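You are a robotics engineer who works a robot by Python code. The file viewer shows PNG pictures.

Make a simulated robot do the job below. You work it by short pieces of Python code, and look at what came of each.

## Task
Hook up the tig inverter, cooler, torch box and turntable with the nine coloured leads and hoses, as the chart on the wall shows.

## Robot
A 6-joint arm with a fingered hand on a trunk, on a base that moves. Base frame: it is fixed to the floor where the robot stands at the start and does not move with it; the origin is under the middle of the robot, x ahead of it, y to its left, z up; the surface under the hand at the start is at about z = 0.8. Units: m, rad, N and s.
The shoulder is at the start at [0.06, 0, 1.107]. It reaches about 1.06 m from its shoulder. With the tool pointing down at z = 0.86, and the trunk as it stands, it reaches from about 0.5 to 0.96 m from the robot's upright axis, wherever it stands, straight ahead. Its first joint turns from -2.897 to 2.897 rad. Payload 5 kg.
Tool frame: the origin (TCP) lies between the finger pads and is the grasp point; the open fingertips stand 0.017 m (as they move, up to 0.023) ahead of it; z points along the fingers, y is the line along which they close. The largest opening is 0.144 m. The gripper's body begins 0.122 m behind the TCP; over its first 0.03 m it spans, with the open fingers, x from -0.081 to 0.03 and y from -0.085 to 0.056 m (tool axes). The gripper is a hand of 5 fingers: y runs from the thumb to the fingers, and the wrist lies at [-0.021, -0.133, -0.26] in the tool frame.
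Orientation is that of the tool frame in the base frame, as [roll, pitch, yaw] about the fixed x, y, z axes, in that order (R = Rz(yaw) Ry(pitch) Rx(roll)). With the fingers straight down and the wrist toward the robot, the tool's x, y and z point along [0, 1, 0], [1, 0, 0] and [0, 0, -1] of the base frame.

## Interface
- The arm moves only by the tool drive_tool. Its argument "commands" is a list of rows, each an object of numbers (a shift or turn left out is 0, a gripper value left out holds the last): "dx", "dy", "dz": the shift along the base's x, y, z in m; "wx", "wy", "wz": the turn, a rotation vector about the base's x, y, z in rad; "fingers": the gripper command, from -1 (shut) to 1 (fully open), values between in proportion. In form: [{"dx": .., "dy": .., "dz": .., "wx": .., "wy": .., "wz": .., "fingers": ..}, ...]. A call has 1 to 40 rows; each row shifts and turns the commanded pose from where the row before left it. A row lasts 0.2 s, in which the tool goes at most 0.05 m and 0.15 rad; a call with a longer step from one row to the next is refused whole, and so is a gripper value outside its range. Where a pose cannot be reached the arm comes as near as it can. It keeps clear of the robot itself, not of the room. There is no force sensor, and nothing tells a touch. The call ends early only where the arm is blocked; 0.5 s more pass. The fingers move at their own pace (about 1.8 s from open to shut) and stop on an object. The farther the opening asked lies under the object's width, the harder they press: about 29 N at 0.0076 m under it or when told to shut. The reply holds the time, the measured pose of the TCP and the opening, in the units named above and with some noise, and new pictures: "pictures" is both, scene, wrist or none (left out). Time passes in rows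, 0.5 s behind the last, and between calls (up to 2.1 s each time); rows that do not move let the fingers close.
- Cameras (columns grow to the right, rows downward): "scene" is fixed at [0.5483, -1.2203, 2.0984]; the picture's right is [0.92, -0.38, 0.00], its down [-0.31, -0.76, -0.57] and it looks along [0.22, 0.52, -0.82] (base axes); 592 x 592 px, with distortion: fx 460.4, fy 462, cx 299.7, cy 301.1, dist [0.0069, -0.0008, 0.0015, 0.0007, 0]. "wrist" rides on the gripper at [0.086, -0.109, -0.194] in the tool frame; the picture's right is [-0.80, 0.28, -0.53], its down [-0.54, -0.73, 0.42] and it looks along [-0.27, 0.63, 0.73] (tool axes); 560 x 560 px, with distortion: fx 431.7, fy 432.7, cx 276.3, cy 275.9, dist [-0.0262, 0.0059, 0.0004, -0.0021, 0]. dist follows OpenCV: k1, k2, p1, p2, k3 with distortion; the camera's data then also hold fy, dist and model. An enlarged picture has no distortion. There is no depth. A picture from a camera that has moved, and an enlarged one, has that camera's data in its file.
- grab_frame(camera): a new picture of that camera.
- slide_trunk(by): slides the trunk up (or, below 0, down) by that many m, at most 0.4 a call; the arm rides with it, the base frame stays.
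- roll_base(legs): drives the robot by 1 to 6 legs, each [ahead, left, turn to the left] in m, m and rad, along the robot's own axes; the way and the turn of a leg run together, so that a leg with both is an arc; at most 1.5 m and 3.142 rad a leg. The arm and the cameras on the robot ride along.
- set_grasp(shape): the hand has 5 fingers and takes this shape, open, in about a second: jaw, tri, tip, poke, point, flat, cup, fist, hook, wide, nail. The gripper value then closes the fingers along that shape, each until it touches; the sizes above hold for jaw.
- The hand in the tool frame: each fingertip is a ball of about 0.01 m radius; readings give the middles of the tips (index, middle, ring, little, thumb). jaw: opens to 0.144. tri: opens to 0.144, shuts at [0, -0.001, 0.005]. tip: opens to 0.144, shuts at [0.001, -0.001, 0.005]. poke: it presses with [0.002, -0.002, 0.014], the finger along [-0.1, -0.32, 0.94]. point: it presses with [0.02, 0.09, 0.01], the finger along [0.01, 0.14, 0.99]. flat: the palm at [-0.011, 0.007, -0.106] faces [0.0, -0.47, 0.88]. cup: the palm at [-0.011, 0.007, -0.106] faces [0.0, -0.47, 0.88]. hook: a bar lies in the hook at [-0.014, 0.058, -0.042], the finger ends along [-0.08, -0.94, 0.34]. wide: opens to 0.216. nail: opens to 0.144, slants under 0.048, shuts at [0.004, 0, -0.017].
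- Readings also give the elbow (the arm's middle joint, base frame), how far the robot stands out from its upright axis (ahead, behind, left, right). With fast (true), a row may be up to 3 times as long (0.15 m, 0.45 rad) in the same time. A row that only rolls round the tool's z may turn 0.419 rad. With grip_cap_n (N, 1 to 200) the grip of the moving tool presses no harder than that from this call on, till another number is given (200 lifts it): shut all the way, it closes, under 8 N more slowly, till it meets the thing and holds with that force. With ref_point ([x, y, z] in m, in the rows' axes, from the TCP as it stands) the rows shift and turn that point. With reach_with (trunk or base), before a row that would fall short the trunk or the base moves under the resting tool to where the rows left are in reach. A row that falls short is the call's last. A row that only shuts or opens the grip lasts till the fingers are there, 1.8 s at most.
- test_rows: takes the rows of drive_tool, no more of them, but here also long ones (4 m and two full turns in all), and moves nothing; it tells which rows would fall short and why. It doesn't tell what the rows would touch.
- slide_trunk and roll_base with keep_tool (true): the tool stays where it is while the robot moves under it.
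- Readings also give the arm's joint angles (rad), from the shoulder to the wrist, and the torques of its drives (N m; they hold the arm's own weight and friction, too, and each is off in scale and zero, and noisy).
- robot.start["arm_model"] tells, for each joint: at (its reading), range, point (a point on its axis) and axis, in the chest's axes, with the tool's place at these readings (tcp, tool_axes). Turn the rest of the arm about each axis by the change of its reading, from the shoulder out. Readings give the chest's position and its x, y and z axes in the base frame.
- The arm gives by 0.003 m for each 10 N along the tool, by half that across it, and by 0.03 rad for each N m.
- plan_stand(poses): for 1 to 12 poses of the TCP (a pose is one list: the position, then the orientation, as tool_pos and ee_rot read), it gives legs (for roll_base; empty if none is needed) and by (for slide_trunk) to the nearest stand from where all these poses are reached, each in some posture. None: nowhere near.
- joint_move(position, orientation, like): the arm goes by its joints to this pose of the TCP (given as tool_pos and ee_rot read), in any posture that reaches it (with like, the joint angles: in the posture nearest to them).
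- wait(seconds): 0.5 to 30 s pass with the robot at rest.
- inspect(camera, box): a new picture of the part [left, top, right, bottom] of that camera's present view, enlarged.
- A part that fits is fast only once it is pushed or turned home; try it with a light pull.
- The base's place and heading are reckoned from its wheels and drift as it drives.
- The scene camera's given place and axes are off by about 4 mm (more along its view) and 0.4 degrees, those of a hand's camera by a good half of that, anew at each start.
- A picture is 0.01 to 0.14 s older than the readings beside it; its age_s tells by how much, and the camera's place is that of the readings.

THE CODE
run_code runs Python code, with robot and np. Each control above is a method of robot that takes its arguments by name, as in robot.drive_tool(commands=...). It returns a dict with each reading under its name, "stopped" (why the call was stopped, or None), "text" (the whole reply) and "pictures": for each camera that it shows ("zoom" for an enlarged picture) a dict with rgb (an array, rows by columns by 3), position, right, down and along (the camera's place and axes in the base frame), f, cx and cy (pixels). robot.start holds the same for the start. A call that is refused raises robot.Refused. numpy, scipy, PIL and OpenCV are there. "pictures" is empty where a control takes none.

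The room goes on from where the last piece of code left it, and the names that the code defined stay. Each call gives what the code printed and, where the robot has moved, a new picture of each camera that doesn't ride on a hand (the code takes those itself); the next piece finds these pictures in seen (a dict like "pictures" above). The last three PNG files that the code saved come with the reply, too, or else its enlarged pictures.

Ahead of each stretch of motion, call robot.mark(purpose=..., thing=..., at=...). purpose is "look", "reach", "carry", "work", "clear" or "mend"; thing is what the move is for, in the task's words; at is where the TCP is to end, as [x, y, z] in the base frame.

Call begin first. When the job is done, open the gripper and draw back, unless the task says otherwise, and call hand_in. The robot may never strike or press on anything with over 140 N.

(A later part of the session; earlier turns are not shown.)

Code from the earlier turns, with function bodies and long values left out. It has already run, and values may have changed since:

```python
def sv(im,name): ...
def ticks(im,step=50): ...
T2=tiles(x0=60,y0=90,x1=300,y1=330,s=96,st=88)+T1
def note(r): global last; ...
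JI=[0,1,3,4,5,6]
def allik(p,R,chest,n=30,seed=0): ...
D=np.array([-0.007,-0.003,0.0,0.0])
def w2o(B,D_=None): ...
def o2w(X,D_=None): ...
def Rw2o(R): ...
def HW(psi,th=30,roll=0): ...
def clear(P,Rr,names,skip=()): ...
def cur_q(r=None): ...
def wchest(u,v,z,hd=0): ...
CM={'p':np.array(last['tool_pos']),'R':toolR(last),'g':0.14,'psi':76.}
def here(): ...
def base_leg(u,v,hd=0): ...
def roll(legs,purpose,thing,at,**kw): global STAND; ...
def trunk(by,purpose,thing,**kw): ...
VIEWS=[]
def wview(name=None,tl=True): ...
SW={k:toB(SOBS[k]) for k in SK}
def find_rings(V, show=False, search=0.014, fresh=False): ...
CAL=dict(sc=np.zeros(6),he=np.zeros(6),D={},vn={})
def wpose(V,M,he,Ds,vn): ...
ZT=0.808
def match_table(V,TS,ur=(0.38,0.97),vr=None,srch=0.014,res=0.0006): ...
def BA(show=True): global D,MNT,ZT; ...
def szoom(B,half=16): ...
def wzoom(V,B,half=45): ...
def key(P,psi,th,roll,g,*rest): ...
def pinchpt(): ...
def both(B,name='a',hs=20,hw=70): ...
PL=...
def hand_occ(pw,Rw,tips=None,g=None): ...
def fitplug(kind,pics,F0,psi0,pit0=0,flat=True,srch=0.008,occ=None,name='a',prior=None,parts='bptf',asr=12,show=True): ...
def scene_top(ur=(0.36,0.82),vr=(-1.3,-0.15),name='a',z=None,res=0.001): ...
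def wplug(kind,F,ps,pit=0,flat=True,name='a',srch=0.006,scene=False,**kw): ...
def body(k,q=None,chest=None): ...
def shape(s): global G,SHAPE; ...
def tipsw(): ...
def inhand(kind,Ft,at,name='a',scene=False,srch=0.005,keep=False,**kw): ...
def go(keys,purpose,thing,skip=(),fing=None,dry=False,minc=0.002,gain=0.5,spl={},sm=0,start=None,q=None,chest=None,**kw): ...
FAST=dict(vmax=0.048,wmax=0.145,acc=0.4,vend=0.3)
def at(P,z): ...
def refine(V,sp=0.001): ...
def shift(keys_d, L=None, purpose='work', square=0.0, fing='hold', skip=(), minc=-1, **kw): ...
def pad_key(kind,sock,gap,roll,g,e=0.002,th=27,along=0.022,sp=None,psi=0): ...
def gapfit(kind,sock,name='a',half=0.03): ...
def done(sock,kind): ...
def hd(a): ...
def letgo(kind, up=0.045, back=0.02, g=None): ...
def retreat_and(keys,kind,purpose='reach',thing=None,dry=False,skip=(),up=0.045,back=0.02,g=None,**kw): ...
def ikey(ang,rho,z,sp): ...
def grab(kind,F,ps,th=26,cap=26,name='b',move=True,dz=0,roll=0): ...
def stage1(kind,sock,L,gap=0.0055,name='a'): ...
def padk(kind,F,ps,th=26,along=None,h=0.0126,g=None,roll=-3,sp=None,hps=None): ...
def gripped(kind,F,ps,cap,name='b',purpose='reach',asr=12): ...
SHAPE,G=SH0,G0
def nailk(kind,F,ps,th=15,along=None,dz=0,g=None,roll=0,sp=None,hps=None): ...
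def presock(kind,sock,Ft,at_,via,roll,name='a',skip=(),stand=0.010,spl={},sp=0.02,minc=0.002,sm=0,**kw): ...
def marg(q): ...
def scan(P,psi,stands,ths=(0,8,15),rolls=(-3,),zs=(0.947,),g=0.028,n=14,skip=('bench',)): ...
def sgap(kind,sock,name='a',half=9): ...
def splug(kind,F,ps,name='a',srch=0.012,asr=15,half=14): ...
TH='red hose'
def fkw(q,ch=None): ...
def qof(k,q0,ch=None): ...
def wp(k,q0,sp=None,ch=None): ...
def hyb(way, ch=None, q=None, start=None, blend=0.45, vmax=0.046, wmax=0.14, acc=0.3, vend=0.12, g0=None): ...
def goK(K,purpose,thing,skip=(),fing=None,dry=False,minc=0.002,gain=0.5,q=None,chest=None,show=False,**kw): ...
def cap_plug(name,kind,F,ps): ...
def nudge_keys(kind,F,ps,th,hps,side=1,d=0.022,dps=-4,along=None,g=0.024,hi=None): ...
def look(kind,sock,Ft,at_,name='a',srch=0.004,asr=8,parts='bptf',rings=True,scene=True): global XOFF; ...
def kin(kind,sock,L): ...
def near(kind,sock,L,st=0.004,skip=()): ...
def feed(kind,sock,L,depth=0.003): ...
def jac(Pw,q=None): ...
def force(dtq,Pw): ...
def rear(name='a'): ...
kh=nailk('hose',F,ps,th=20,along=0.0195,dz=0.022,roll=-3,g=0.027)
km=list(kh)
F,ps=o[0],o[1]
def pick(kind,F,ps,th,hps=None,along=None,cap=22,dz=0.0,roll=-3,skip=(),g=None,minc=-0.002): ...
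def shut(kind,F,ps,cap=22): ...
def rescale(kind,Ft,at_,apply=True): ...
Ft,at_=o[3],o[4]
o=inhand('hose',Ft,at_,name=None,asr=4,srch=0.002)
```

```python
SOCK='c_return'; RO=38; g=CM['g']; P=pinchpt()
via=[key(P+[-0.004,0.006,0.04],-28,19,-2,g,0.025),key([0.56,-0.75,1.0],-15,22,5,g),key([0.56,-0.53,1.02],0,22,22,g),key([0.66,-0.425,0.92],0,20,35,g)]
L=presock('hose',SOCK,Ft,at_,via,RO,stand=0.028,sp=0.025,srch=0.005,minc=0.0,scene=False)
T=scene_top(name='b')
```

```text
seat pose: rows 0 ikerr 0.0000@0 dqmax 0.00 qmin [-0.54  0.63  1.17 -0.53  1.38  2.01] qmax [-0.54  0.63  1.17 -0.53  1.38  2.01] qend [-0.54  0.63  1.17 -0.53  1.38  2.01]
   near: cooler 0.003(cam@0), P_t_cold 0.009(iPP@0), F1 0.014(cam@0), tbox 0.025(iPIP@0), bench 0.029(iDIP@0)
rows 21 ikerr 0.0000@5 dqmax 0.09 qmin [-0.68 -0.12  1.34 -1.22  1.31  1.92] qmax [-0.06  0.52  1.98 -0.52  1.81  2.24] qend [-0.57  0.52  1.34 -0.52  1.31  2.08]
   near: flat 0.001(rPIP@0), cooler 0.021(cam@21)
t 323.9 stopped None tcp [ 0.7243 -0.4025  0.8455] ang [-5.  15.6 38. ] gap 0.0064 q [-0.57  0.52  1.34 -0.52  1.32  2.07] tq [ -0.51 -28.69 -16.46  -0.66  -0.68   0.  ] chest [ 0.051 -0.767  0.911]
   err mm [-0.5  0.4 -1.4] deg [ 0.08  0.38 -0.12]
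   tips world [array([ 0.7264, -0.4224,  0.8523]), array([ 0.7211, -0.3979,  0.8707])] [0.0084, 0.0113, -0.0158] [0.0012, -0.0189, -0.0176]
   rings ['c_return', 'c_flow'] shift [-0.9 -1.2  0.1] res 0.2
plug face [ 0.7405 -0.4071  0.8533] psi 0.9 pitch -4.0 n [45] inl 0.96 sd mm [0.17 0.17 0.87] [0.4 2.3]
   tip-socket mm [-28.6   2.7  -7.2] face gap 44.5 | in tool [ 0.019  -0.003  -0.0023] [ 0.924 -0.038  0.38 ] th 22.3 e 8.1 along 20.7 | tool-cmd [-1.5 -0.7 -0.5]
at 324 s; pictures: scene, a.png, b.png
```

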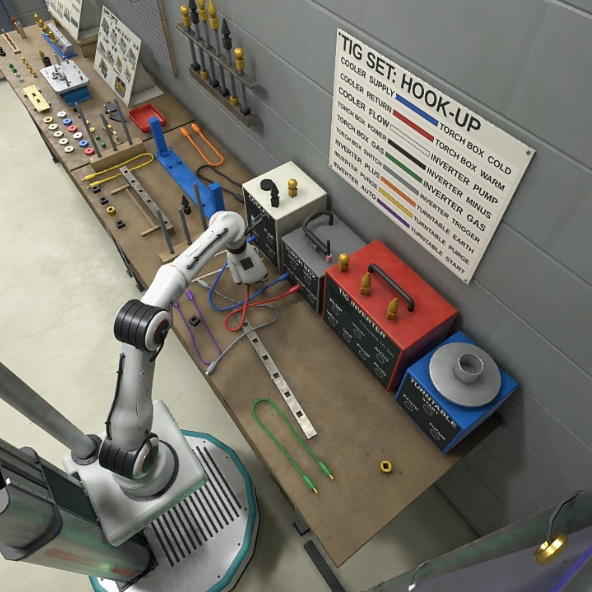

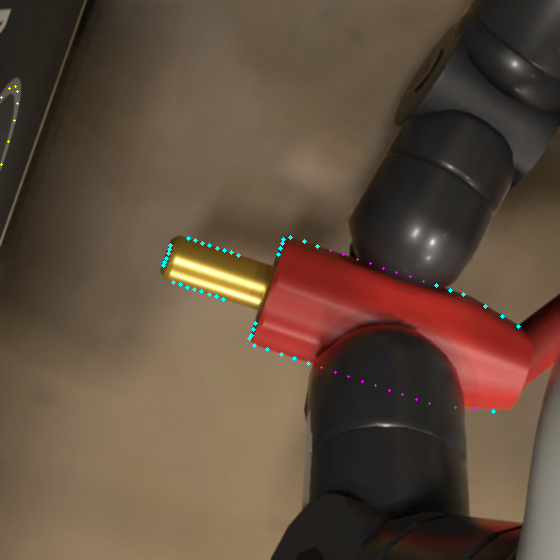

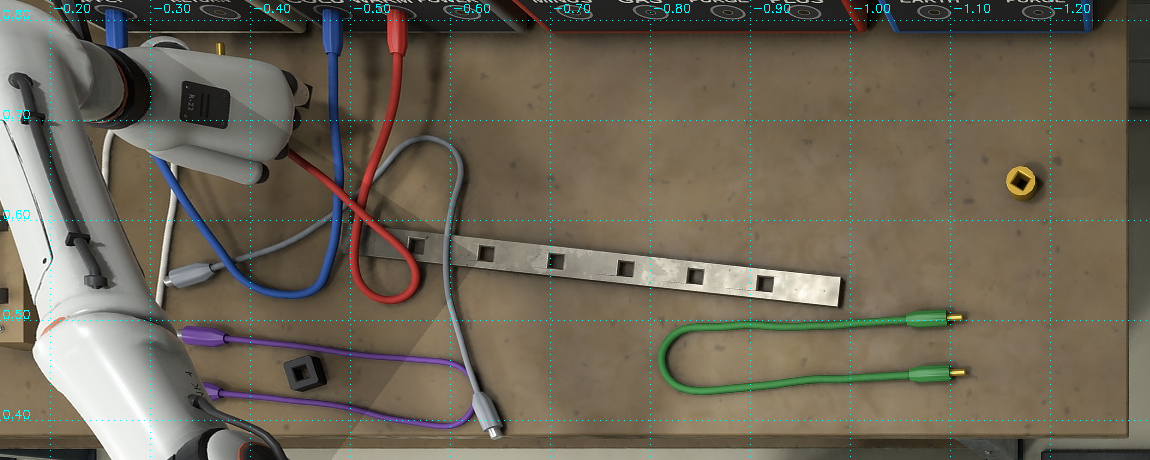

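```python
L=look('hose',SOCK,L['Ft'],L['at'],srch=0.002,asr=4,scene=True)
```

```text
rings ['c_return', 'c_flow'] shift [-0.8 -1.2  0.1] res 0.3
plug face [ 0.7403 -0.4076  0.8565] psi -0.1 pitch 0.7 n [47, 22] inl 0.96 sd mm [0.07 0.05 0.19] [0.2 1.1]
   tip-socket mm [-28.8   1.9  -2.7] face gap 44.7 | in tool [ 0.0196 -0.0045 -0.0051] [ 0.948 -0.076  0.309] th 18.0 e 6.7 along 19.9 | tool-cmd [-1.5 -0.7 -0.5]
at 324 s; pictures: a.png
```

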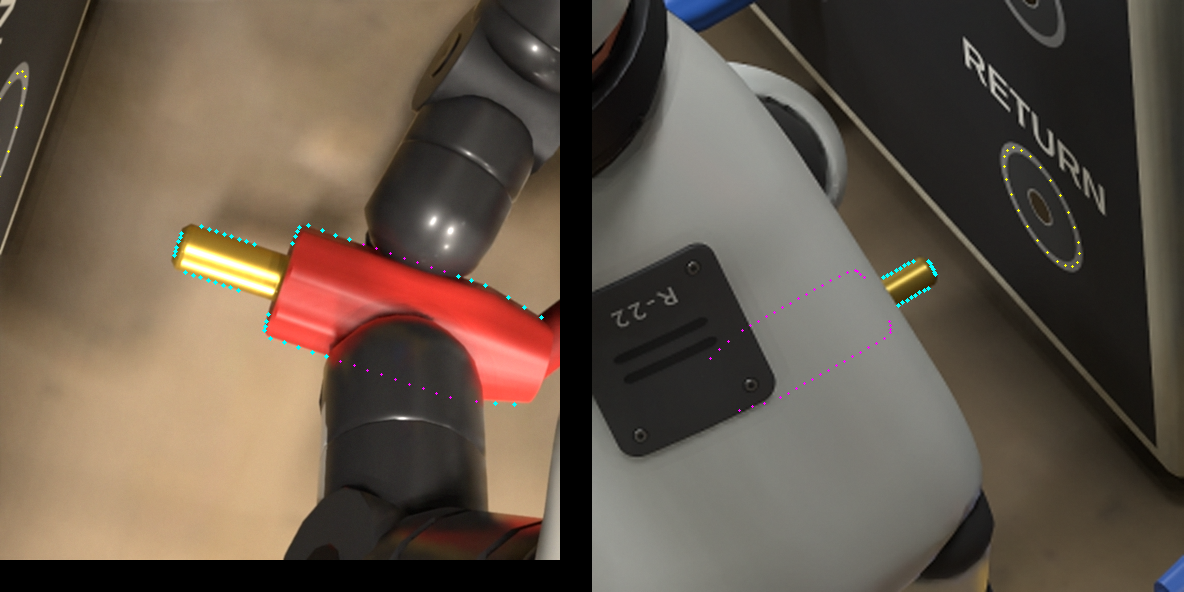

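```python
L=near('hose',SOCK,L,st=0.005); t_free=np.array(last['joint torques'])[JI]
L=look('hose',SOCK,L['Ft'],L['at'],srch=0.0015,asr=3,scene=True,rings=False)
```

```text
rows 3 ikerr 0.0000@0 dqmax 0.05 qmin [-0.57  0.52  1.22 -0.53  1.32  2.01] qmax [-0.55  0.59  1.34 -0.52  1.38  2.07] qend [-0.55  0.59  1.22 -0.53  1.38  2.01]
   near: cooler 0.006(cam@3), P_t_cold 0.019(iPP@3), F1 0.023(cam@3), bench 0.028(iDIP@0)
t 325.8 stopped None tcp [ 0.7478 -0.405   0.8503] ang [-5.3 15.1 38.1] gap 0.0045 q [-0.54  0.57  1.24 -0.52  1.37  2.02] tq [ -0.01 -29.94 -16.18  -0.66  -0.69  -0.11] chest [ 0.051 -0.767  0.911]
   err mm [-0.4 -0.3  0.9] deg [ 0.19 -0.16 -0.08]
   by kinematics: tip-socket [-4.8 -0.9  1.4] gap 20.8 axis [-0.   0.4]
plug face [ 0.7638 -0.4099  0.8575] psi -1.3 pitch 1.2 n [44, 16] inl 0.90 sd mm [0.09 0.06 0.23] [0.2 1. ]
   tip-socket mm [-5.2 -0.7 -1.7] face gap 21.2 | in tool [ 0.0184 -0.0028 -0.0023] [ 0.956 -0.068  0.284] th 16.6 e 10.2 along 19.3 | tool-cmd [-1.3 -1.6  0.8]
at 326 s; pictures: scene, a.png
```

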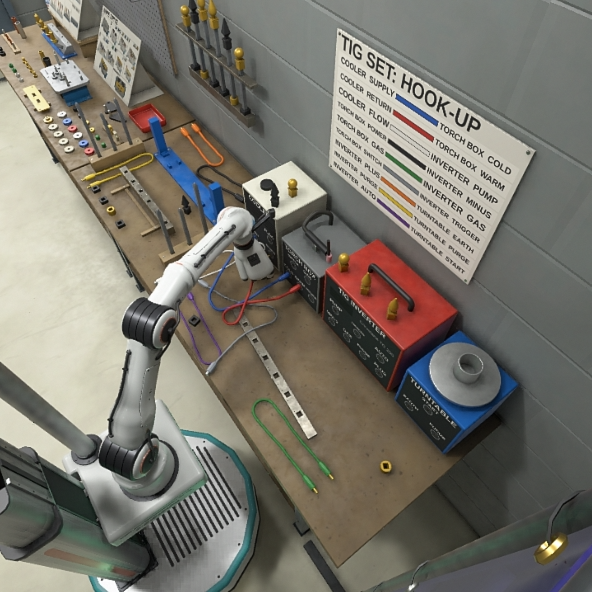

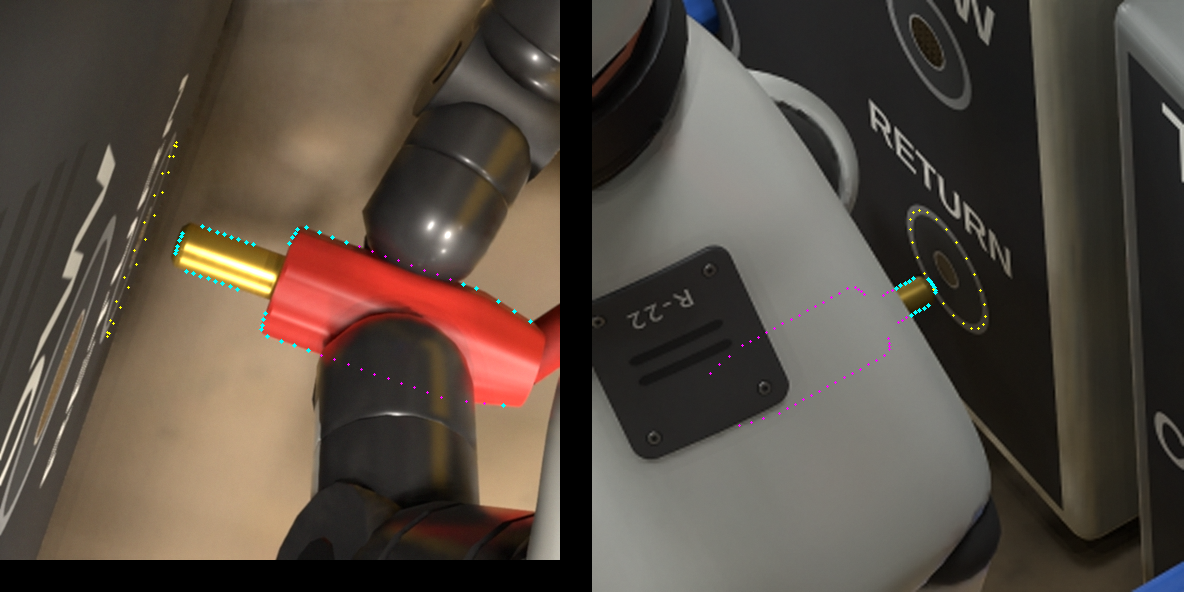

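```python
def feed(kind,sock,L,depth=0.003,extra=(0,0,0)):
    e=SW[sock]-L['tip']+extra
    shift([([max(0.0,e[0]-0.004),e[1],e[2]],0.003),([e[0]+depth,e[1],e[2]],0.003)]); print('   force',force(np.array(last['joint torques'])[JI]-t_free,L['tip'])[0]); return kin(kind,sock,L)
L=feed('hose',SOCK,L,depth=0.004,extra=(0,-0.0002,0.0002))
V,a,b=both(pinchpt()+[0.022,0,-0.004],'a',hs=12,hw=80); VIEWS.pop()
```

```text
rows 4 ikerr 0.0000@4 dqmax 0.01 qmin [-0.55  0.59  1.18 -0.53  1.38  1.99] qmax [-0.54  0.61  1.22 -0.53  1.41  2.01] qend [-0.54  0.61  1.18 -0.53  1.41  1.99]
   near: cooler 0.006(cam@0), P_t_cold 0.014(iPP@4), F1 0.016(cam@4)
t 326.9 stopped None tcp [ 0.7555 -0.4044  0.8518] ang [-5.3 15.1 38. ] gap 0.0044 q [-0.54  0.6   1.19 -0.52  1.39  2.  ] tq [  0.84 -30.44 -15.92  -0.75  -0.92   0.04] chest [ 0.051 -0.767  0.911]
   err mm [-1.9 -0.2  0.6] deg [ 0.07 -0.19 -0.16]
   force [-1.   0.5  0.1]
   by kinematics: tip-socket [ 2.6  0.  -0.4] gap 13.4 axis [-1.3  1.2]
at 327 s; pictures: scene, a.png
```

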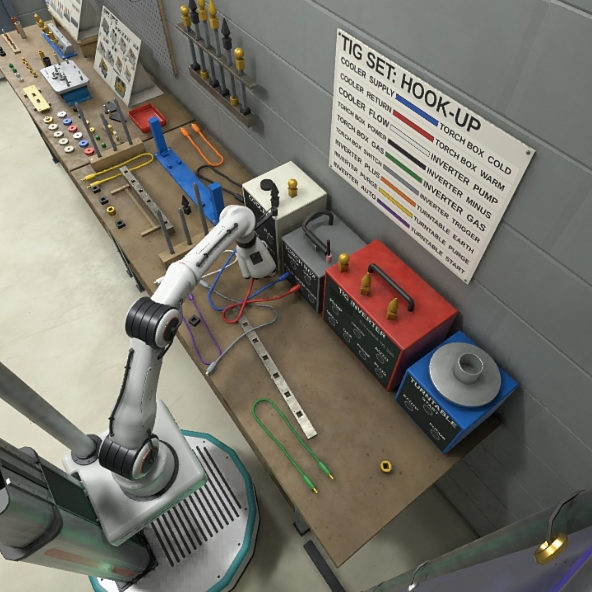

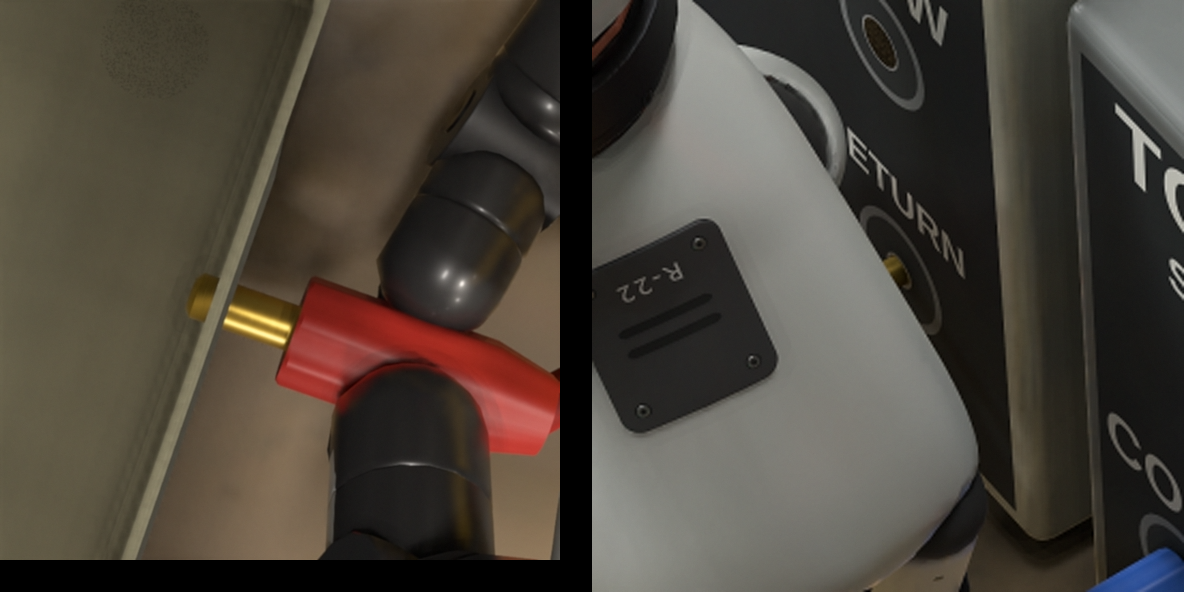

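```python
def home(kind,sock,L,over=0.005,sp=0.005):
    gp=SW[sock][0]-L['F'][0]; lag=here()[0]-o2w(last['tool_pos'])[0]
    shift([([gp+over-max(lag,0)*0.5,0,0],sp)],fing=-1,grip_cap_n=200); tipsw(); f=force(np.array(last['joint torques'])[JI]-t_free,L['tip'])[0]; print('   force',f); return kin(kind,sock,L)
def pull(kind,sock,L,d=0.0042):
    lag=here()[0]-o2w(last['tool_pos'])[0]
    shift([([-max(lag,0)-d,0,0],0.005)]); f=force(np.array(last['joint torques'])[JI]-t_free,L['tip'])[0]; print('   force',f); return kin(kind,sock,L)
L=home('hose',SOCK,L)
V,a,b=both(pinchpt()+[0.022,0,-0.004],'a',hs=12,hw=80); VIEWS.pop()
```

```text
rows 4 ikerr 0.0000@3 dqmax 0.02 qmin [-0.54  0.61  1.09 -0.54  1.41  1.96] qmax [-0.52  0.66  1.18 -0.53  1.44  1.99] qend [-0.52  0.66  1.09 -0.54  1.44  1.96]
   near: cooler -0.000(ttip@4), F1 0.008(cam@4), P_t_cold 0.008(iPP@4), tbox 0.013(iPIP@4)
t 328.2 stopped None tcp [ 0.7717 -0.4043  0.8524] ang [-5.1 14.8 37.9] gap 0.0036 q [-0.52  0.65  1.11 -0.54  1.44  1.96] tq [  2.43 -31.02 -18.75  -1.71  -2.59   0.27] chest [ 0.05  -0.767  0.911]
   err mm [-3.1 -0.1  1.2] deg [0.07 0.05 0.29]
   tips world [array([ 0.7711, -0.4227,  0.8572]), array([ 0.7665, -0.4018,  0.8752])] [0.0048, 0.0116, -0.0144] [-0.001, -0.0156, -0.0176]
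   force [-8.6 -0.4 -0.7]
   by kinematics: tip-socket [19.1  1.   0.7] gap -3.1 axis [-1.  1.]
at 328 s; pictures: scene, a.png
```

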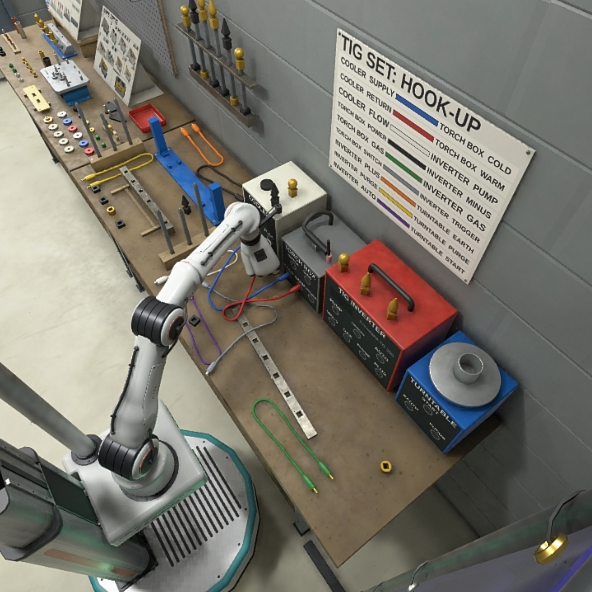

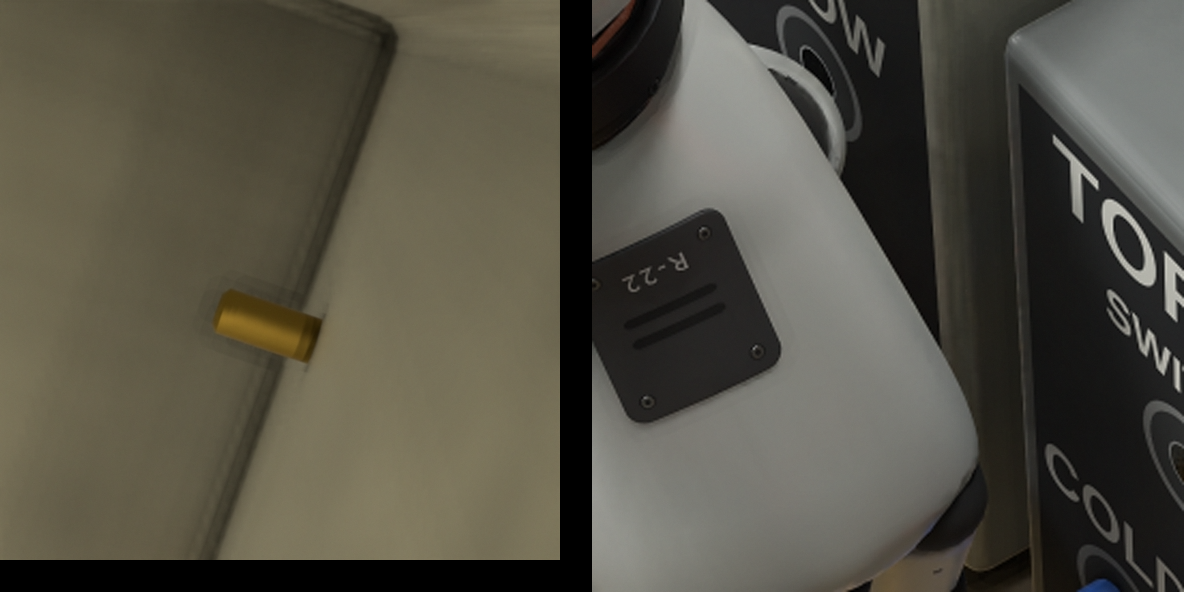

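```python
L=pull('hose',SOCK,L)
a=szoom([0.88,-0.03,0.81],30); im=ticks(a['rgb']); sv(im,'a')
T=scene_top(ur=(0.36,0.99),vr=(-0.3,0.56),name='b')
```

```text
rows 2 ikerr 0.0000@0 dqmax 0.02 qmin [-0.53  0.64  1.09 -0.54  1.43  1.96] qmax [-0.52  0.67  1.13 -0.54  1.44  1.97] qend [-0.53  0.64  1.13 -0.54  1.43  1.97]
   near: cooler -0.000(ttip@0), F1 0.008(cam@0), P_t_cold 0.008(iPP@0), tbox 0.013(iPIP@0)
t 328.9 stopped None tcp [ 0.7698 -0.4039  0.8518] ang [-4.8 15.4 37.9] gap 0.0035 q [-0.53  0.64  1.13 -0.54  1.42  1.97] tq [ -2.02 -30.73 -14.86  -0.13   0.92  -0.3 ] chest [ 0.052 -0.768  0.912]
   err mm [2.2 0.3 0.6] deg [-0.04 -0.4   0.23]
   force [ 8.   1.6 -1.8]
   by kinematics: tip-socket [17.3  0.3  0. ] gap -1.3 axis [-1.   1.4]
at 329 s; pictures: scene, a.png, b.png
```

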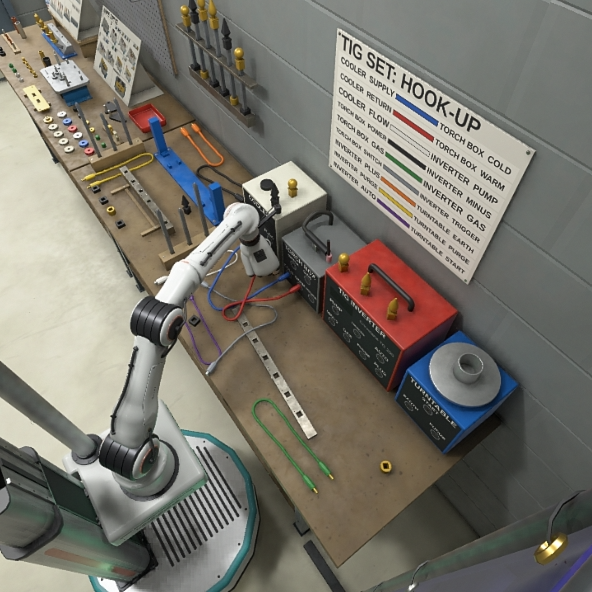

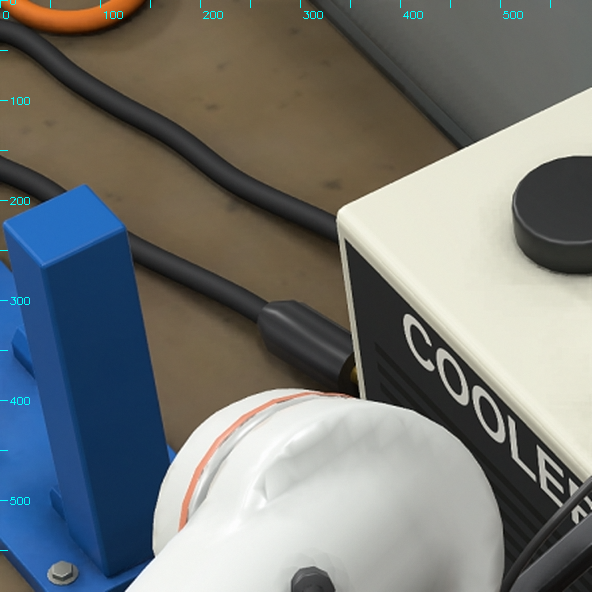

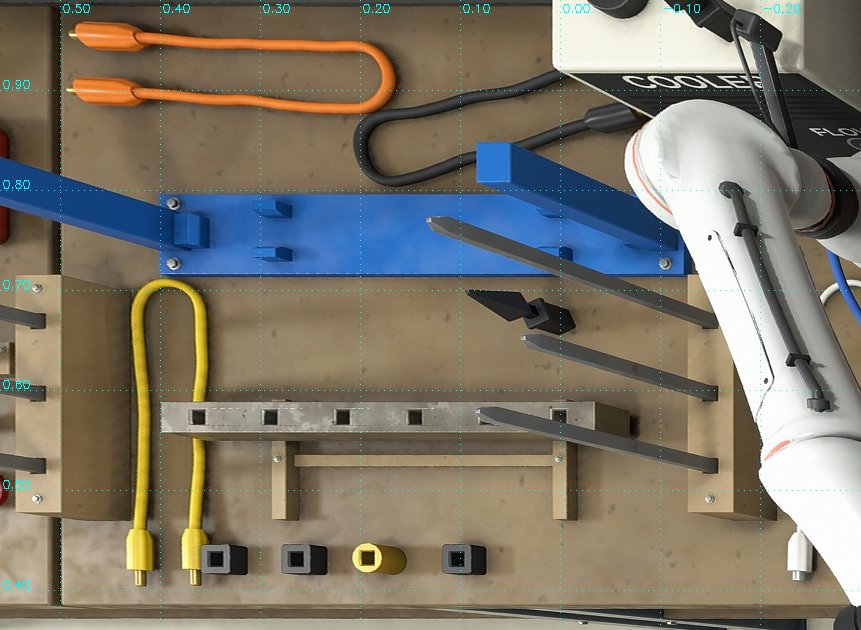

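```python
done('c_return','hose')
p=szoom([0.868,-0.05,0.812],13)
Fb,psb,_=fitplug('pow',[p],np.array([0.875,-0.075,ZT+0.012]),-73,srch=0.012,asr=12,name='a',parts='bt')
SH0,G0=SHAPE,G.copy(); SHAPE='tip'; G=np.array([0.001,0,0.0045])
Pb=Fb-0.022*hd(psb); Pb[2]=ZT+0.013
scan(Pb,psb+180,[(0.055,-0.1,0),(0.055,0.1,0),(0.055,0.25,0)],zs=(0.95,1.15),ths=(0,-10),g=0.034)
SHAPE,G=SH0,G0
```

```text
plug face [ 0.8759 -0.084   0.8119] psi -76.7 pitch -0.0 n [32] inl 1.00 sd mm [0.2  0.38 0.2 ] [0.3 0.2]
(0.055, -0.1, 0) 0.95 th 0 ro -3 [ 0.03  0.61  1.43 -2.62 -0.53  2.73] m0.24 s0.06 post1 -0.008 | [ 0.03  0.61  1.43  0.25  0.53 -0.68] m1.14 s0.06 post1 -0.008
(0.055, -0.1, 0) 0.95 th -10 ro -3 [-0.05  0.58  1.47 -0.16  0.43 -0.31] m1.09 s0.06 post1 -0.007
(0.055, -0.1, 0) 1.15 th 0 ro -3 [ 0.03  0.91  1.46  1.01  0.22 -1.31] m1.11 s0.02 post1 -0.008 | [ 0.03  0.91  1.46 -2.02 -0.22  1.94] m0.84 s0.02 post1 -0.008
(0.055, -0.1, 0) 1.15 th -10 ro -3 [-0.05  0.89  1.5   2.68 -0.05 -2.9 ] m0.10 s0.01 post1 -0.007 | [-0.05  0.89  1.5  -0.49  0.05  0.22] m1.06 s0.01 post1 -0.007
(0.055, 0.1, 0) 0.95 th 0 ro -3 [ 0.34  0.71  1.25  0.41  0.76 -1.16] m1.22 s0.08 post1 -0.008 | [ 0.34  0.71  1.25 -2.34 -0.76  2.38] m0.52 s0.08 post1 -0.008
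(0.055, 0.1, 0) 0.95 th -10 ro -3 [ 0.28  0.64  1.37  0.29  0.55 -1.02] m1.20 s0.06 post1 -0.007 | [ 0.28  0.64  1.37 -2.57 -0.55  2.4 ] m0.29 s0.06 post1 -0.007
(0.055, 0.1, 0) 1.15 th 0 ro -3 [ 0.34  1.    1.28  0.87  0.49 -1.53] m1.06 s0.05 post1 -0.008 | [ 0.34  1.    1.28 -2.03 -0.49  1.86] m0.84 s0.05 post1 -0.008
(0.055, 0.1, 0) 1.15 th -10 ro -3 [ 0.28  0.94  1.4   1.    0.25 -1.61] m1.12 s0.03 post1 -0.007 | [ 0.28  0.94  1.4  -2.01 -0.25  1.66] m0.85 s0.03 post1 -0.007
(0.055, 0.25, 0) 0.95 th 0 ro -3 [ 0.54  0.95  0.85  0.32  1.05 -1.33] m0.82 s0.06 post1 -0.008 | [ 0.54  0.95  0.85 -2.25 -1.05  2.38] m0.61 s0.06 post1 -0.008
(0.055, 0.25, 0) 0.95 th -10 ro -3 [ 0.49  0.82  1.07  0.33  0.78 -1.3 ] m1.04 s0.07 post1 -0.007 | [ 0.49  0.82  1.07 -2.4  -0.78  2.24] m0.46 s0.07 post1 -0.007
(0.055, 0.25, 0) 1.15 th 0 ro -3 [ 0.54  1.2   0.89  0.6   0.78 -1.52] m0.86 s0.06 post1 -0.008 | [ 0.54  1.2   0.89 -2.14 -0.78  2.03] m0.72 s0.06 post1 -0.008
(0.055, 0.25, 0) 1.15 th -10 ro -3 [ 0.49  1.09  1.11  0.73  0.5  -1.6 ] m0.97 s0.05 post1 -0.007 | [ 0.49  1.09  1.11 -2.16 -0.5   1.79] m0.71 s0.05 post1 -0.007
at 329 s; pictures: a.png
```

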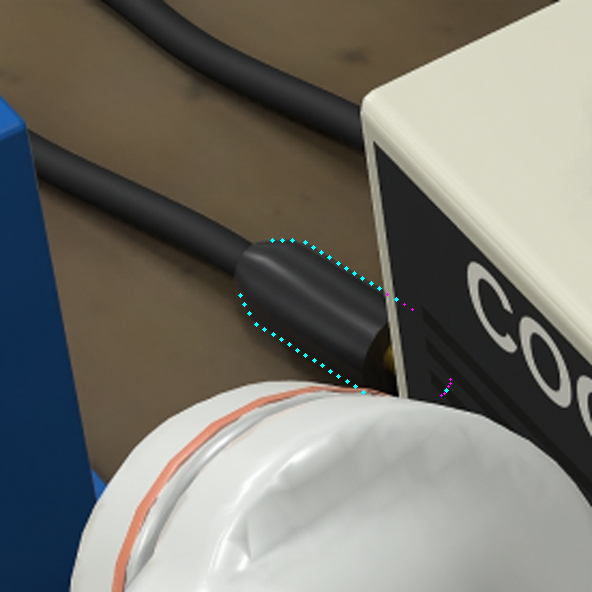

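```python
SH0,G0=SHAPE,G.copy(); SHAPE='tip'; G=np.array([0.001,0,0.0045])
print('pick'); scan(Pb,psb+180,[(0.055,-0.05,0),(0.055,0.1,0),(0.055,0.25,0)],zs=(1.0,1.15),ths=(-25,-45),g=0.034)
print('hang'); 
for ps_ in (130,180): scan([0.66,0.05,1.82],ps_,[(0.055,0.1,0)],zs=(1.15,),ths=(-100,-125),g=0.024)
print('minus'); scan(SW['i_minus']-[0.026,0,0],180,[(0.055,-0.6,0),(0.055,-0.8,0),(0.055,-1.0,0)],zs=(0.95,1.15),ths=(-45,),g=0.024,rolls=(0,))
SHAPE,G=SH0,G0
```

```text
pick
(0.055, -0.05, 0) 1.0 th -25 ro -3 [-0.07  0.63  1.57 -1.06  0.33  0.48] m0.99 s0.03 post1 0.024 | [-0.07  0.63  1.57  2.25 -0.33 -2.5 ] m0.51 s0.03 post1 0.024
(0.055, -0.05, 0) 1.0 th -45 ro -3 [-0.21  0.69  1.6  -1.79  0.68  0.88] m0.96 s0.06 jig 0.025 | [-0.21  0.69  1.6   1.7  -0.68 -1.91] m0.96 s0.06 jig 0.025
(0.055, -0.05, 0) 1.15 th -25 ro -3 [-0.07  0.89  1.55 -1.96  0.29  1.43] m0.91 s0.03 post1 0.024 | [-0.07  0.89  1.55  1.33 -0.29 -1.57] m1.02 s0.03 post1 0.024
(0.055, -0.05, 0) 1.15 th -45 ro -3 [-0.21  0.98  1.53 -2.11  0.73  1.25] m0.75 s0.07 jig 0.025 | [-0.21  0.98  1.53  1.41 -0.73 -1.51] m1.03 s0.07 jig 0.025
(0.055, 0.1, 0) 1.0 th -25 ro -3 [ 0.18  0.65  1.54  2.83 -0.19  2.97] m0.03 s0.02 post1 0.024 | [ 0.18  0.65  1.54 -0.41  0.19 -0.26] m1.03 s0.02 post1 0.024
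(0.055, 0.1, 0) 1.0 th -45 ro -3 [ 0.05  0.66  1.65 -2.    0.46  1.06] m0.86 s0.05 jig 0.025 | [ 0.05  0.66  1.65  1.37 -0.46 -1.85] m0.92 s0.05 jig 0.025
(0.055, 0.1, 0) 1.15 th -25 ro -3 [ 0.18  0.9   1.52 -2.6   0.12  1.97] m0.26 s0.01 post1 0.024 | [ 0.18  0.9   1.52  0.6  -0.12 -1.11] m1.05 s0.01 post1 0.024
(0.055, 0.1, 0) 1.15 th -45 ro -3 [ 0.05  0.95  1.58 -2.44  0.59  1.47] m0.42 s0.06 jig 0.025 | [ 0.05  0.95  1.58  1.   -0.59 -1.37] m0.98 s0.06 jig 0.025
(0.055, 0.25, 0) 1.0 th -25 ro -3 [ 0.41  0.76  1.34  0.37  0.3  -1.23] m1.22 s0.04 post1 0.024 | [ 0.41  0.76  1.34 -2.62 -0.3   2.06] m0.24 s0.04 post1 0.024
(0.055, 0.25, 0) 1.0 th -45 ro -3 [ 0.3   0.72  1.54 -2.25  0.24  1.26] m0.61 s0.02 jig 0.025 | [ 0.3   0.72  1.54  1.01 -0.24 -1.76] m1.02 s0.02 jig 0.025
(0.055, 0.25, 0) 1.15 th -25 ro -3 [ 0.41  1.    1.32  1.4   0.13 -2.19] m0.81 s0.01 post1 0.024 | [ 0.41  1.    1.32 -1.68 -0.13  1.01] m1.06 s0.01 post1 0.024
(0.055, 0.25, 0) 1.15 th -45 ro -3 [ 0.3   1.    1.47 -2.77  0.43  1.7 ] m0.09 s0.05 jig 0.025 | [ 0.3   1.    1.47  0.59 -0.43 -1.22] m1.06 s0.05 jig 0.025
hang
(0.055, 0.1, 0) 1.15 th -100 ro -3 [-0.25 -0.16  1.07 -1.04  0.76 -1.19] m1.03 s0.06 wall 0.298 | [-0.25 -0.16  1.06  2.5  -0.76  2.34] m0.36 s0.06 wall 0.298
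(0.055, 0.1, 0) 1.15 th -125 ro -3 [-0.15 -0.3   1.51 -2.24  0.36 -0.  ] m0.63 s0.03 wall 0.298 | [-0.15 -0.3   1.51  1.09 -0.36 -2.96] m0.04 s0.03 wall 0.298
(0.055, 0.1, 0) 1.15 th -100 ro -3 [ 0.57 -0.01  0.91  1.08  1.41 -2.95] m0.05 s0.07 wall 0.314 | [ 0.57 -0.01  0.91 -1.25 -1.41  0.99] m0.88 s0.07 wall 0.314
(0.055, 0.1, 0) 1.15 th -125 ro -3 [ 0.5  -0.15  1.38  1.62  1.32  2.57] m0.43 s0.11 wall 0.315 | [ 0.5  -0.15  1.38 -0.79 -1.32  0.17] m1.19 s0.10 wall 0.315
minus
(0.055, -0.6, 0) 0.95 th -45 ro 0 [0.54 0.44 1.71 0.77 1.29 2.92] m0.08 s0.11 inv 0.014 | [ 0.54  0.44  1.71 -1.65 -1.29  0.5 ] m0.85 s0.11 inv 0.014
(0.055, -0.6, 0) 1.15 th -45 ro 0 [0.54 0.79 1.73 1.03 1.14 2.56] m0.44 s0.10 inv 0.014 | [ 0.54  0.79  1.73 -1.49 -1.14  0.04] m0.84 s0.10 inv 0.014
(0.055, -0.8, 0) 0.95 th -45 ro 0 [ 0.17  0.26  1.96 -1.57 -0.92  0.41] m0.60 s0.09 inv 0.014
(0.055, -0.8, 0) 1.15 th -45 ro 0 [0.17 0.67 1.98 1.52 0.9  2.48] m0.52 s0.09 inv 0.014 | [ 0.17  0.67  1.98 -1.15 -0.9  -0.19] m0.59 s0.09 inv 0.014
(0.055, -1.0, 0) 0.95 th -45 ro 0 [-0.25  0.28  1.93  1.36  0.54 -3.01] m-0.00 s0.05 inv 0.014 | [-0.25  0.28  1.94 -1.5  -0.54  0.41] m0.63 s0.05 inv 0.014
(0.055, -1.0, 0) 1.15 th -45 ro 0 [-0.25  0.68  1.95  2.03  0.68  2.43] m0.57 s0.07 inv 0.014 | [-0.25  0.68  1.95 -0.76 -0.68 -0.36] m0.61 s0.07 inv 0.014
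at 329 s; pictures: none, as the robot has not moved
```

```python
def scan1(P,psi,stands,ths,zs,rolls=(-3,),g=0.03,skip=('bench',)):
    for (u,v,hd_) in stands:
      for z in zs:
        ch=wchest(u,v,z,hd_)
        for th in ths:
          for ro in rolls:
            k=np.array(key(P,psi,th,ro,g)); S=allik(w2o(k[:3]),Rw2o(HW(*k[3:6])),ch,n=14); out=[]
            for q,s in S:
                if abs(q[0])>2.2 or marg(q)<-0.05 or q[4]<0: continue
                c=clear(*body(k,q,ch),skip=skip); nm=min(c,key=lambda x:c[x][0]); out.append('%s m%.2f s%.2f %s %.3f(%s)'%(q.round(2),marg(q),s,nm,c[nm][0],c[nm][1]))
            print('  ',(u,v),z,'psi %.0f th'%psi,th,'ro',ro,' | '.join(out))
Ps=np.array([0.65,-0.73,ZT+0.013])
print('pick'); scan1(Pb,psb+180,[(0.055,-0.12,0),(0.055,-0.05,0)],(-35,-40),(1.0,1.1))
print('set'); 
for ps_ in (115,135): scan1(Ps,ps_,[(0.055,-0.85,0),(0.055,-0.97,0)],(-35,),(1.0,1.1))
print('regrasp')
for ps_ in (-65,-45): scan1(Ps,ps_,[(0.055,-0.85,0),(0.055,-0.97,0)],(18,),(1.0,1.1))
print('power'); scan1(SW['t_power']-[0.024,0,-0.003],0,[(0.055,-0.85,0),(0.055,-0.97,0)],(15,),(1.0,1.1),rolls=(20,))
print('hang'); 
for ps_ in (90,110): scan1([0.64,-0.1,1.80],ps_,[(0.055,-0.05,0)],(-100,-120),(1.1,1.17))
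```

```text
pick
   (0.055, -0.12) 1.0 psi 103 th -35 ro -3 [-0.24  0.71  1.54 -1.52  0.57  0.81] m1.03 s0.05 jig 0.006(tIP)
   (0.055, -0.12) 1.0 psi 103 th -40 ro -3 [-0.27  0.73  1.53 -1.64  0.66  0.84] m1.03 s0.06 jig 0.005(tPP)
   (0.055, -0.12) 1.1 psi 103 th -35 ro -3 [-0.24  0.88  1.51 -1.81  0.56  1.14] m1.05 s0.05 jig 0.006(tIP)
   (0.055, -0.12) 1.1 psi 103 th -40 ro -3 [-0.27  0.91  1.5  -1.88  0.66  1.12] m0.99 s0.06 jig 0.005(tPP)
   (0.055, -0.05) 1.0 psi 103 th -35 ro -3 [-0.12  0.68  1.59 -1.58  0.46  0.86] m0.98 s0.04 jig 0.006(tIP)
   (0.055, -0.05) 1.0 psi 103 th -40 ro -3 [-0.15  0.69  1.59 -1.72  0.56  0.91] m0.97 s0.05 jig 0.005(tPP)
   (0.055, -0.05) 1.1 psi 103 th -35 ro -3 [-0.12  0.86  1.57 -1.96  0.48  1.26] m0.90 s0.05 jig 0.006(tIP)
   (0.055, -0.05) 1.1 psi 103 th -40 ro -3 [-0.15  0.88  1.56 -2.02  0.58  1.23] m0.84 s0.06 jig 0.005(tPP)
set
   (0.055, -0.85) 1.0 psi 115 th -35 ro -3 [-0.44  0.25  2.28 -2.07  0.6   1.41] m0.28 s0.06 flat 0.017(tIP)
   (0.055, -0.85) 1.1 psi 115 th -35 ro -3 [-0.44  0.52  2.26 -2.44  0.74  1.77] m0.31 s0.07 flat 0.017(tIP)
   (0.055, -0.97) 1.0 psi 115 th -35 ro -3 [-0.68  0.39  2.08 -1.77  0.75  1.2 ] m0.49 s0.07 flat 0.017(tIP)
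   (0.055, -0.97) 1.1 psi 115 th -35 ro -3 [-0.68  0.62  2.06 -2.05  0.78  1.53] m0.51 s0.08 flat 0.017(tIP)
   (0.055, -0.85) 1.0 psi 135 th -35 ro -3 
   (0.055, -0.85) 1.1 psi 135 th -35 ro -3 
   (0.055, -0.97) 1.0 psi 135 th -35 ro -3 [-0.57  0.3   2.21 -2.29  0.45  1.54] m0.35 s0.05 flat 0.029(tIP)
   (0.055, -0.97) 1.1 psi 135 th -35 ro -3 [-0.57  0.55  2.19 -2.67  0.64  1.86] m0.20 s0.07 flat 0.029(tIP)
regrasp
   (0.055, -0.85) 1.0 psi -65 th 18 ro -3 [-0.41  0.9   1.16 -1.07  2.24  2.46] m0.55 s0.07 inv -0.011(cam)
   (0.055, -0.85) 1.1 psi -65 th 18 ro -3 [-0.41  1.06  1.15 -0.95  2.03  2.62] m0.39 s0.07 inv -0.011(cam)
   (0.055, -0.97) 1.0 psi -65 th 18 ro -3 [-0.56  1.12  0.77 -1.28  2.64  2.26] m0.23 s0.03 inv -0.011(cam)
   (0.055, -0.97) 1.1 psi -65 th 18 ro -3 [-0.56  1.27  0.74 -1.07  2.38  2.48] m0.48 s0.04 inv -0.011(cam)
   (0.055, -0.85) 1.0 psi -45 th 18 ro -3 [-0.48  0.78  1.38 -1.09  1.97  2.41] m0.59 s0.09 tbox 0.007(cam)
   (0.055, -0.85) 1.1 psi -45 th 18 ro -3 [-0.48  0.94  1.37 -1.    1.78  2.57] m0.43 s0.09 tbox 0.007(cam)
   (0.055, -0.97) 1.0 psi -45 th 18 ro -3 [-0.63  0.97  1.04 -1.18  2.27  2.3 ] m0.60 s0.06 tbox 0.007(cam)
   (0.055, -0.97) 1.1 psi -45 th 18 ro -3 [-0.63  1.13  1.02 -1.05  2.07  2.47] m0.53 s0.06 tbox 0.007(cam)
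power
   (0.055, -0.85) 1.0 psi 0 th 15 ro 20 [-0.43  0.6   1.44 -0.78  1.27  1.97] m1.03 s0.09 P_t_warm 0.011(tIP)
   (0.055, -0.85) 1.1 psi 0 th 15 ro 20 [-0.43  0.73  1.49 -0.76  1.07  2.13] m0.87 s0.10 P_t_warm 0.011(tIP)
   (0.055, -0.97) 1.0 psi 0 th 15 ro 20 [-0.59  0.78  1.14 -0.82  1.48  1.99] m1.01 s0.08 P_t_warm 0.011(tIP)
   (0.055, -0.97) 1.1 psi 0 th 15 ro 20 [-0.59  0.89  1.2  -0.78  1.28  2.14] m0.86 s0.08 P_t_warm 0.011(tIP)
hang
   (0.055, -0.05) 1.1 psi 90 th -100 ro -3 
   (0.055, -0.05) 1.1 psi 90 th -120 ro -3 [-0.41  0.2   0.8  -2.19  1.31 -1.1 ] m0.67 s0.06 wall 0.268(iPIP)
   (0.055, -0.05) 1.17 psi 90 th -100 ro -3 [-0.46  0.26  0.68 -2.07  1.57 -1.14] m0.64 s0.05 wall 0.268(iPIP)
   (0.055, -0.05) 1.17 psi 90 th -120 ro -3 [-0.41  0.06  1.18 -2.33  1.39 -0.89] m0.54 s0.10 wall 0.268(iPIP)
   (0.055, -0.05) 1.1 psi 110 th -100 ro -3 [-0.4   0.19  0.54 -1.56  1.24 -1.3 ] m0.50 s0.03 wall 0.283(iPIP)
   (0.055, -0.05) 1.1 psi 110 th -120 ro -3 [-0.34 -0.08  1.13 -1.93  0.89 -0.82] m0.93 s0.08 wall 0.281(iPIP)
   (0.055, -0.05) 1.17 psi 110 th -100 ro -3 [-0.4  -0.06  1.08 -1.71  1.15 -0.93] m1.05 s0.08 wall 0.283(iPIP)
   (0.055, -0.05) 1.17 psi 110 th -120 ro -3 [-0.34 -0.19  1.43 -2.13  0.94 -0.57] m0.73 s0.09 wall 0.281(iPIP)
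at 329 s; pictures: none, as the robot has not moved
```

```python
M1=key([0.60,-0.62,1.0],40,-5,0,0.034)
retreat_and([key([0.69,-0.46,0.95],5,14,28,0.028),M1],'hose',thing='black lead',up=0.04,back=0.025,g=0.027,**FAST)
TH='black lead'
sgap('hose','c_return','a')
ch=wchest(0.055,-0.05,1.15)
for dv in (0,0.2,0.35,0.5,0.72):
    k=np.array(here()); k[1]+=dv; k[2]+=0.24; c=clear(*body(k,cur_q(),wchest(0.055,-0.77+dv,1.15))); print(dv,sorted([(round(x[0],3),n,x[1]) for n,x in c.items()])[:3])
```

```text
rows 11 ikerr 0.0000@7 dqmax 0.16 qmin [-0.56  0.06  1.12 -1.19  1.43  0.96] qmax [-0.52  0.65  1.65 -0.54  1.78  1.97] qend [-0.56  0.06  1.65 -1.19  1.74  0.96]
   near: cooler 0.005(ttip@0), P_t_cold 0.005(iPIP@1), F1 0.009(cam@0), tbox 0.019(iPIP@0)
t 330.0 stopped None tcp [ 0.7688 -0.4038  0.8535] ang [-5.1 14.8 37.8] gap 0.0288 q [-0.53  0.64  1.13 -0.54  1.43  1.97] tq [  0.16 -30.91 -16.53  -0.63  -0.63  -0.06] chest [ 0.051 -0.767  0.912]
   err mm [-1.   0.   1.7] deg [-0.1   0.03  0.25]
rows 11 ikerr 0.0000@0 dqmax 0.16 qmin [-0.56  0.06  1.12 -1.19  1.43  0.96] qmax [-0.52  0.65  1.65 -0.54  1.78  1.97] qend [-0.56  0.06  1.65 -1.19  1.73  0.96]
   near: cooler 0.005(ttip@0), P_t_cold 0.006(iPIP@1), F1 0.009(cam@0), tbox 0.019(iPIP@0)
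t 332.8 stopped None tcp [ 0.597  -0.6222  0.9831] ang [40.  -5.1 -0. ] gap 0.0332 q [-0.56  0.06  1.65 -1.19  1.74  0.96] tq [  0.22 -18.18 -16.52  -2.46  -0.96   0.02] chest [ 0.05  -0.767  0.912]
   err mm [0.5 0.7 0.4] deg [-0.09  0.05  0.03]
   scene gap c_return 0.2 mm
0 [(np.float64(0.215), 'F2', 'iDIP'), (np.float64(0.225), 'inv', 'iDIP'), (np.float64(0.232), 'tcap', 'iDIP')]
0.2 [(np.float64(0.191), 'F1', 'iDIP'), (np.float64(0.222), 'cooler', 'iDIP'), (np.float64(0.224), 'pk3', 'tIP')]
0.35 [(np.float64(0.142), 'pk3', 'ttip'), (np.float64(0.17), 'pk1', 'tIP'), (np.float64(0.197), 'pk2', 'ttip')]
0.5 [(np.float64(0.13), 'pk3', 'iDIP'), (np.float64(0.189), 'pk1', 'itip'), (np.float64(0.198), 'pk2', 'itip')]
0.72 [(np.float64(0.269), 'wallrack', 'iMCP'), (np.float64(0.273), 'pk3', 'rPIP'), (np.float64(0.301), 'pk1', 'rPIP')]
at 333 s; pictures: scene, a.png
```

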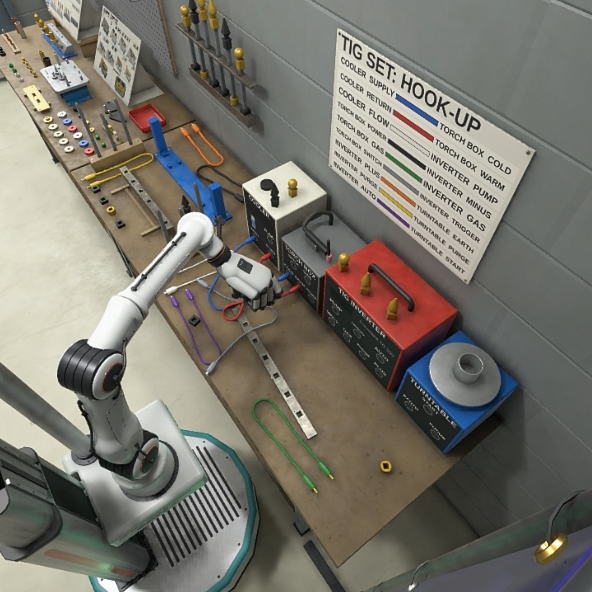

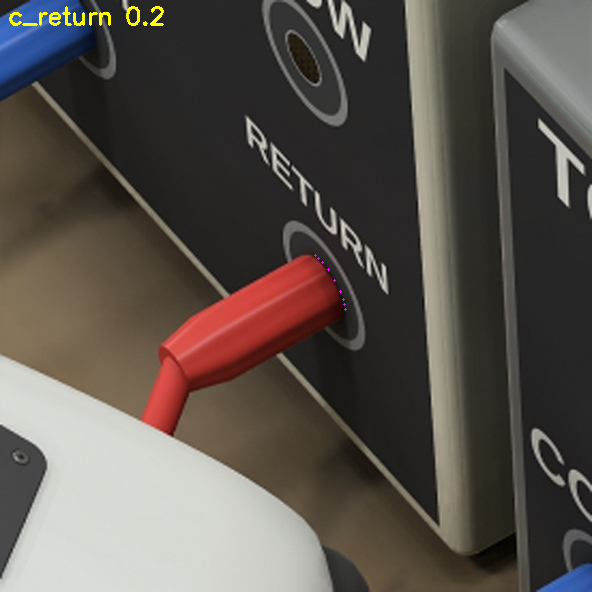

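```python
trunk(0.24,'reach',TH); shape('tip')
roll([base_leg(0.05,-0.05,0)],'reach',TH,np.array(here()[:3])+[0,0.72,0])
V=wview('b'); print(list(find_rings(V,fresh=True))); match_table(V,T2,srch=0.014)
```

```text
t 336.2 stopped None tcp [ 0.5961 -0.6242  1.2224] ang [40.  -5.1 -0. ] gap 0.0332 q [-0.56  0.06  1.64 -1.19  1.74  0.95] tq [ -0.1  -18.62 -16.33  -2.47  -0.93   0.03] chest [ 0.051 -0.767  1.147]
t 337.1 stopped None tcp [ 0.596  -0.624   1.2226] ang [40.  -5.1 -0. ] gap 0.1379 q [-0.56  0.06  1.64 -1.19  1.74  0.94] tq [  0.05 -18.1  -16.4   -2.38  -0.98   0.05] chest [ 0.051 -0.767  1.147]
t 341.2 stopped None tcp [0.5986 0.1081 1.2219] ang [40.  -5.1 -0. ] gap 0.1438 q [-0.56  0.06  1.64 -1.19  1.75  0.94] tq [ -0.77 -18.06 -16.56  -2.29  -1.02   0.06] chest [ 0.053 -0.038  1.148]
[0.0491, -0.0309, 0.235]
['c_supply', 'c_return']
matches 23 23 median [-0.5 -8.6]
at 341 s; pictures: scene, b.png
```

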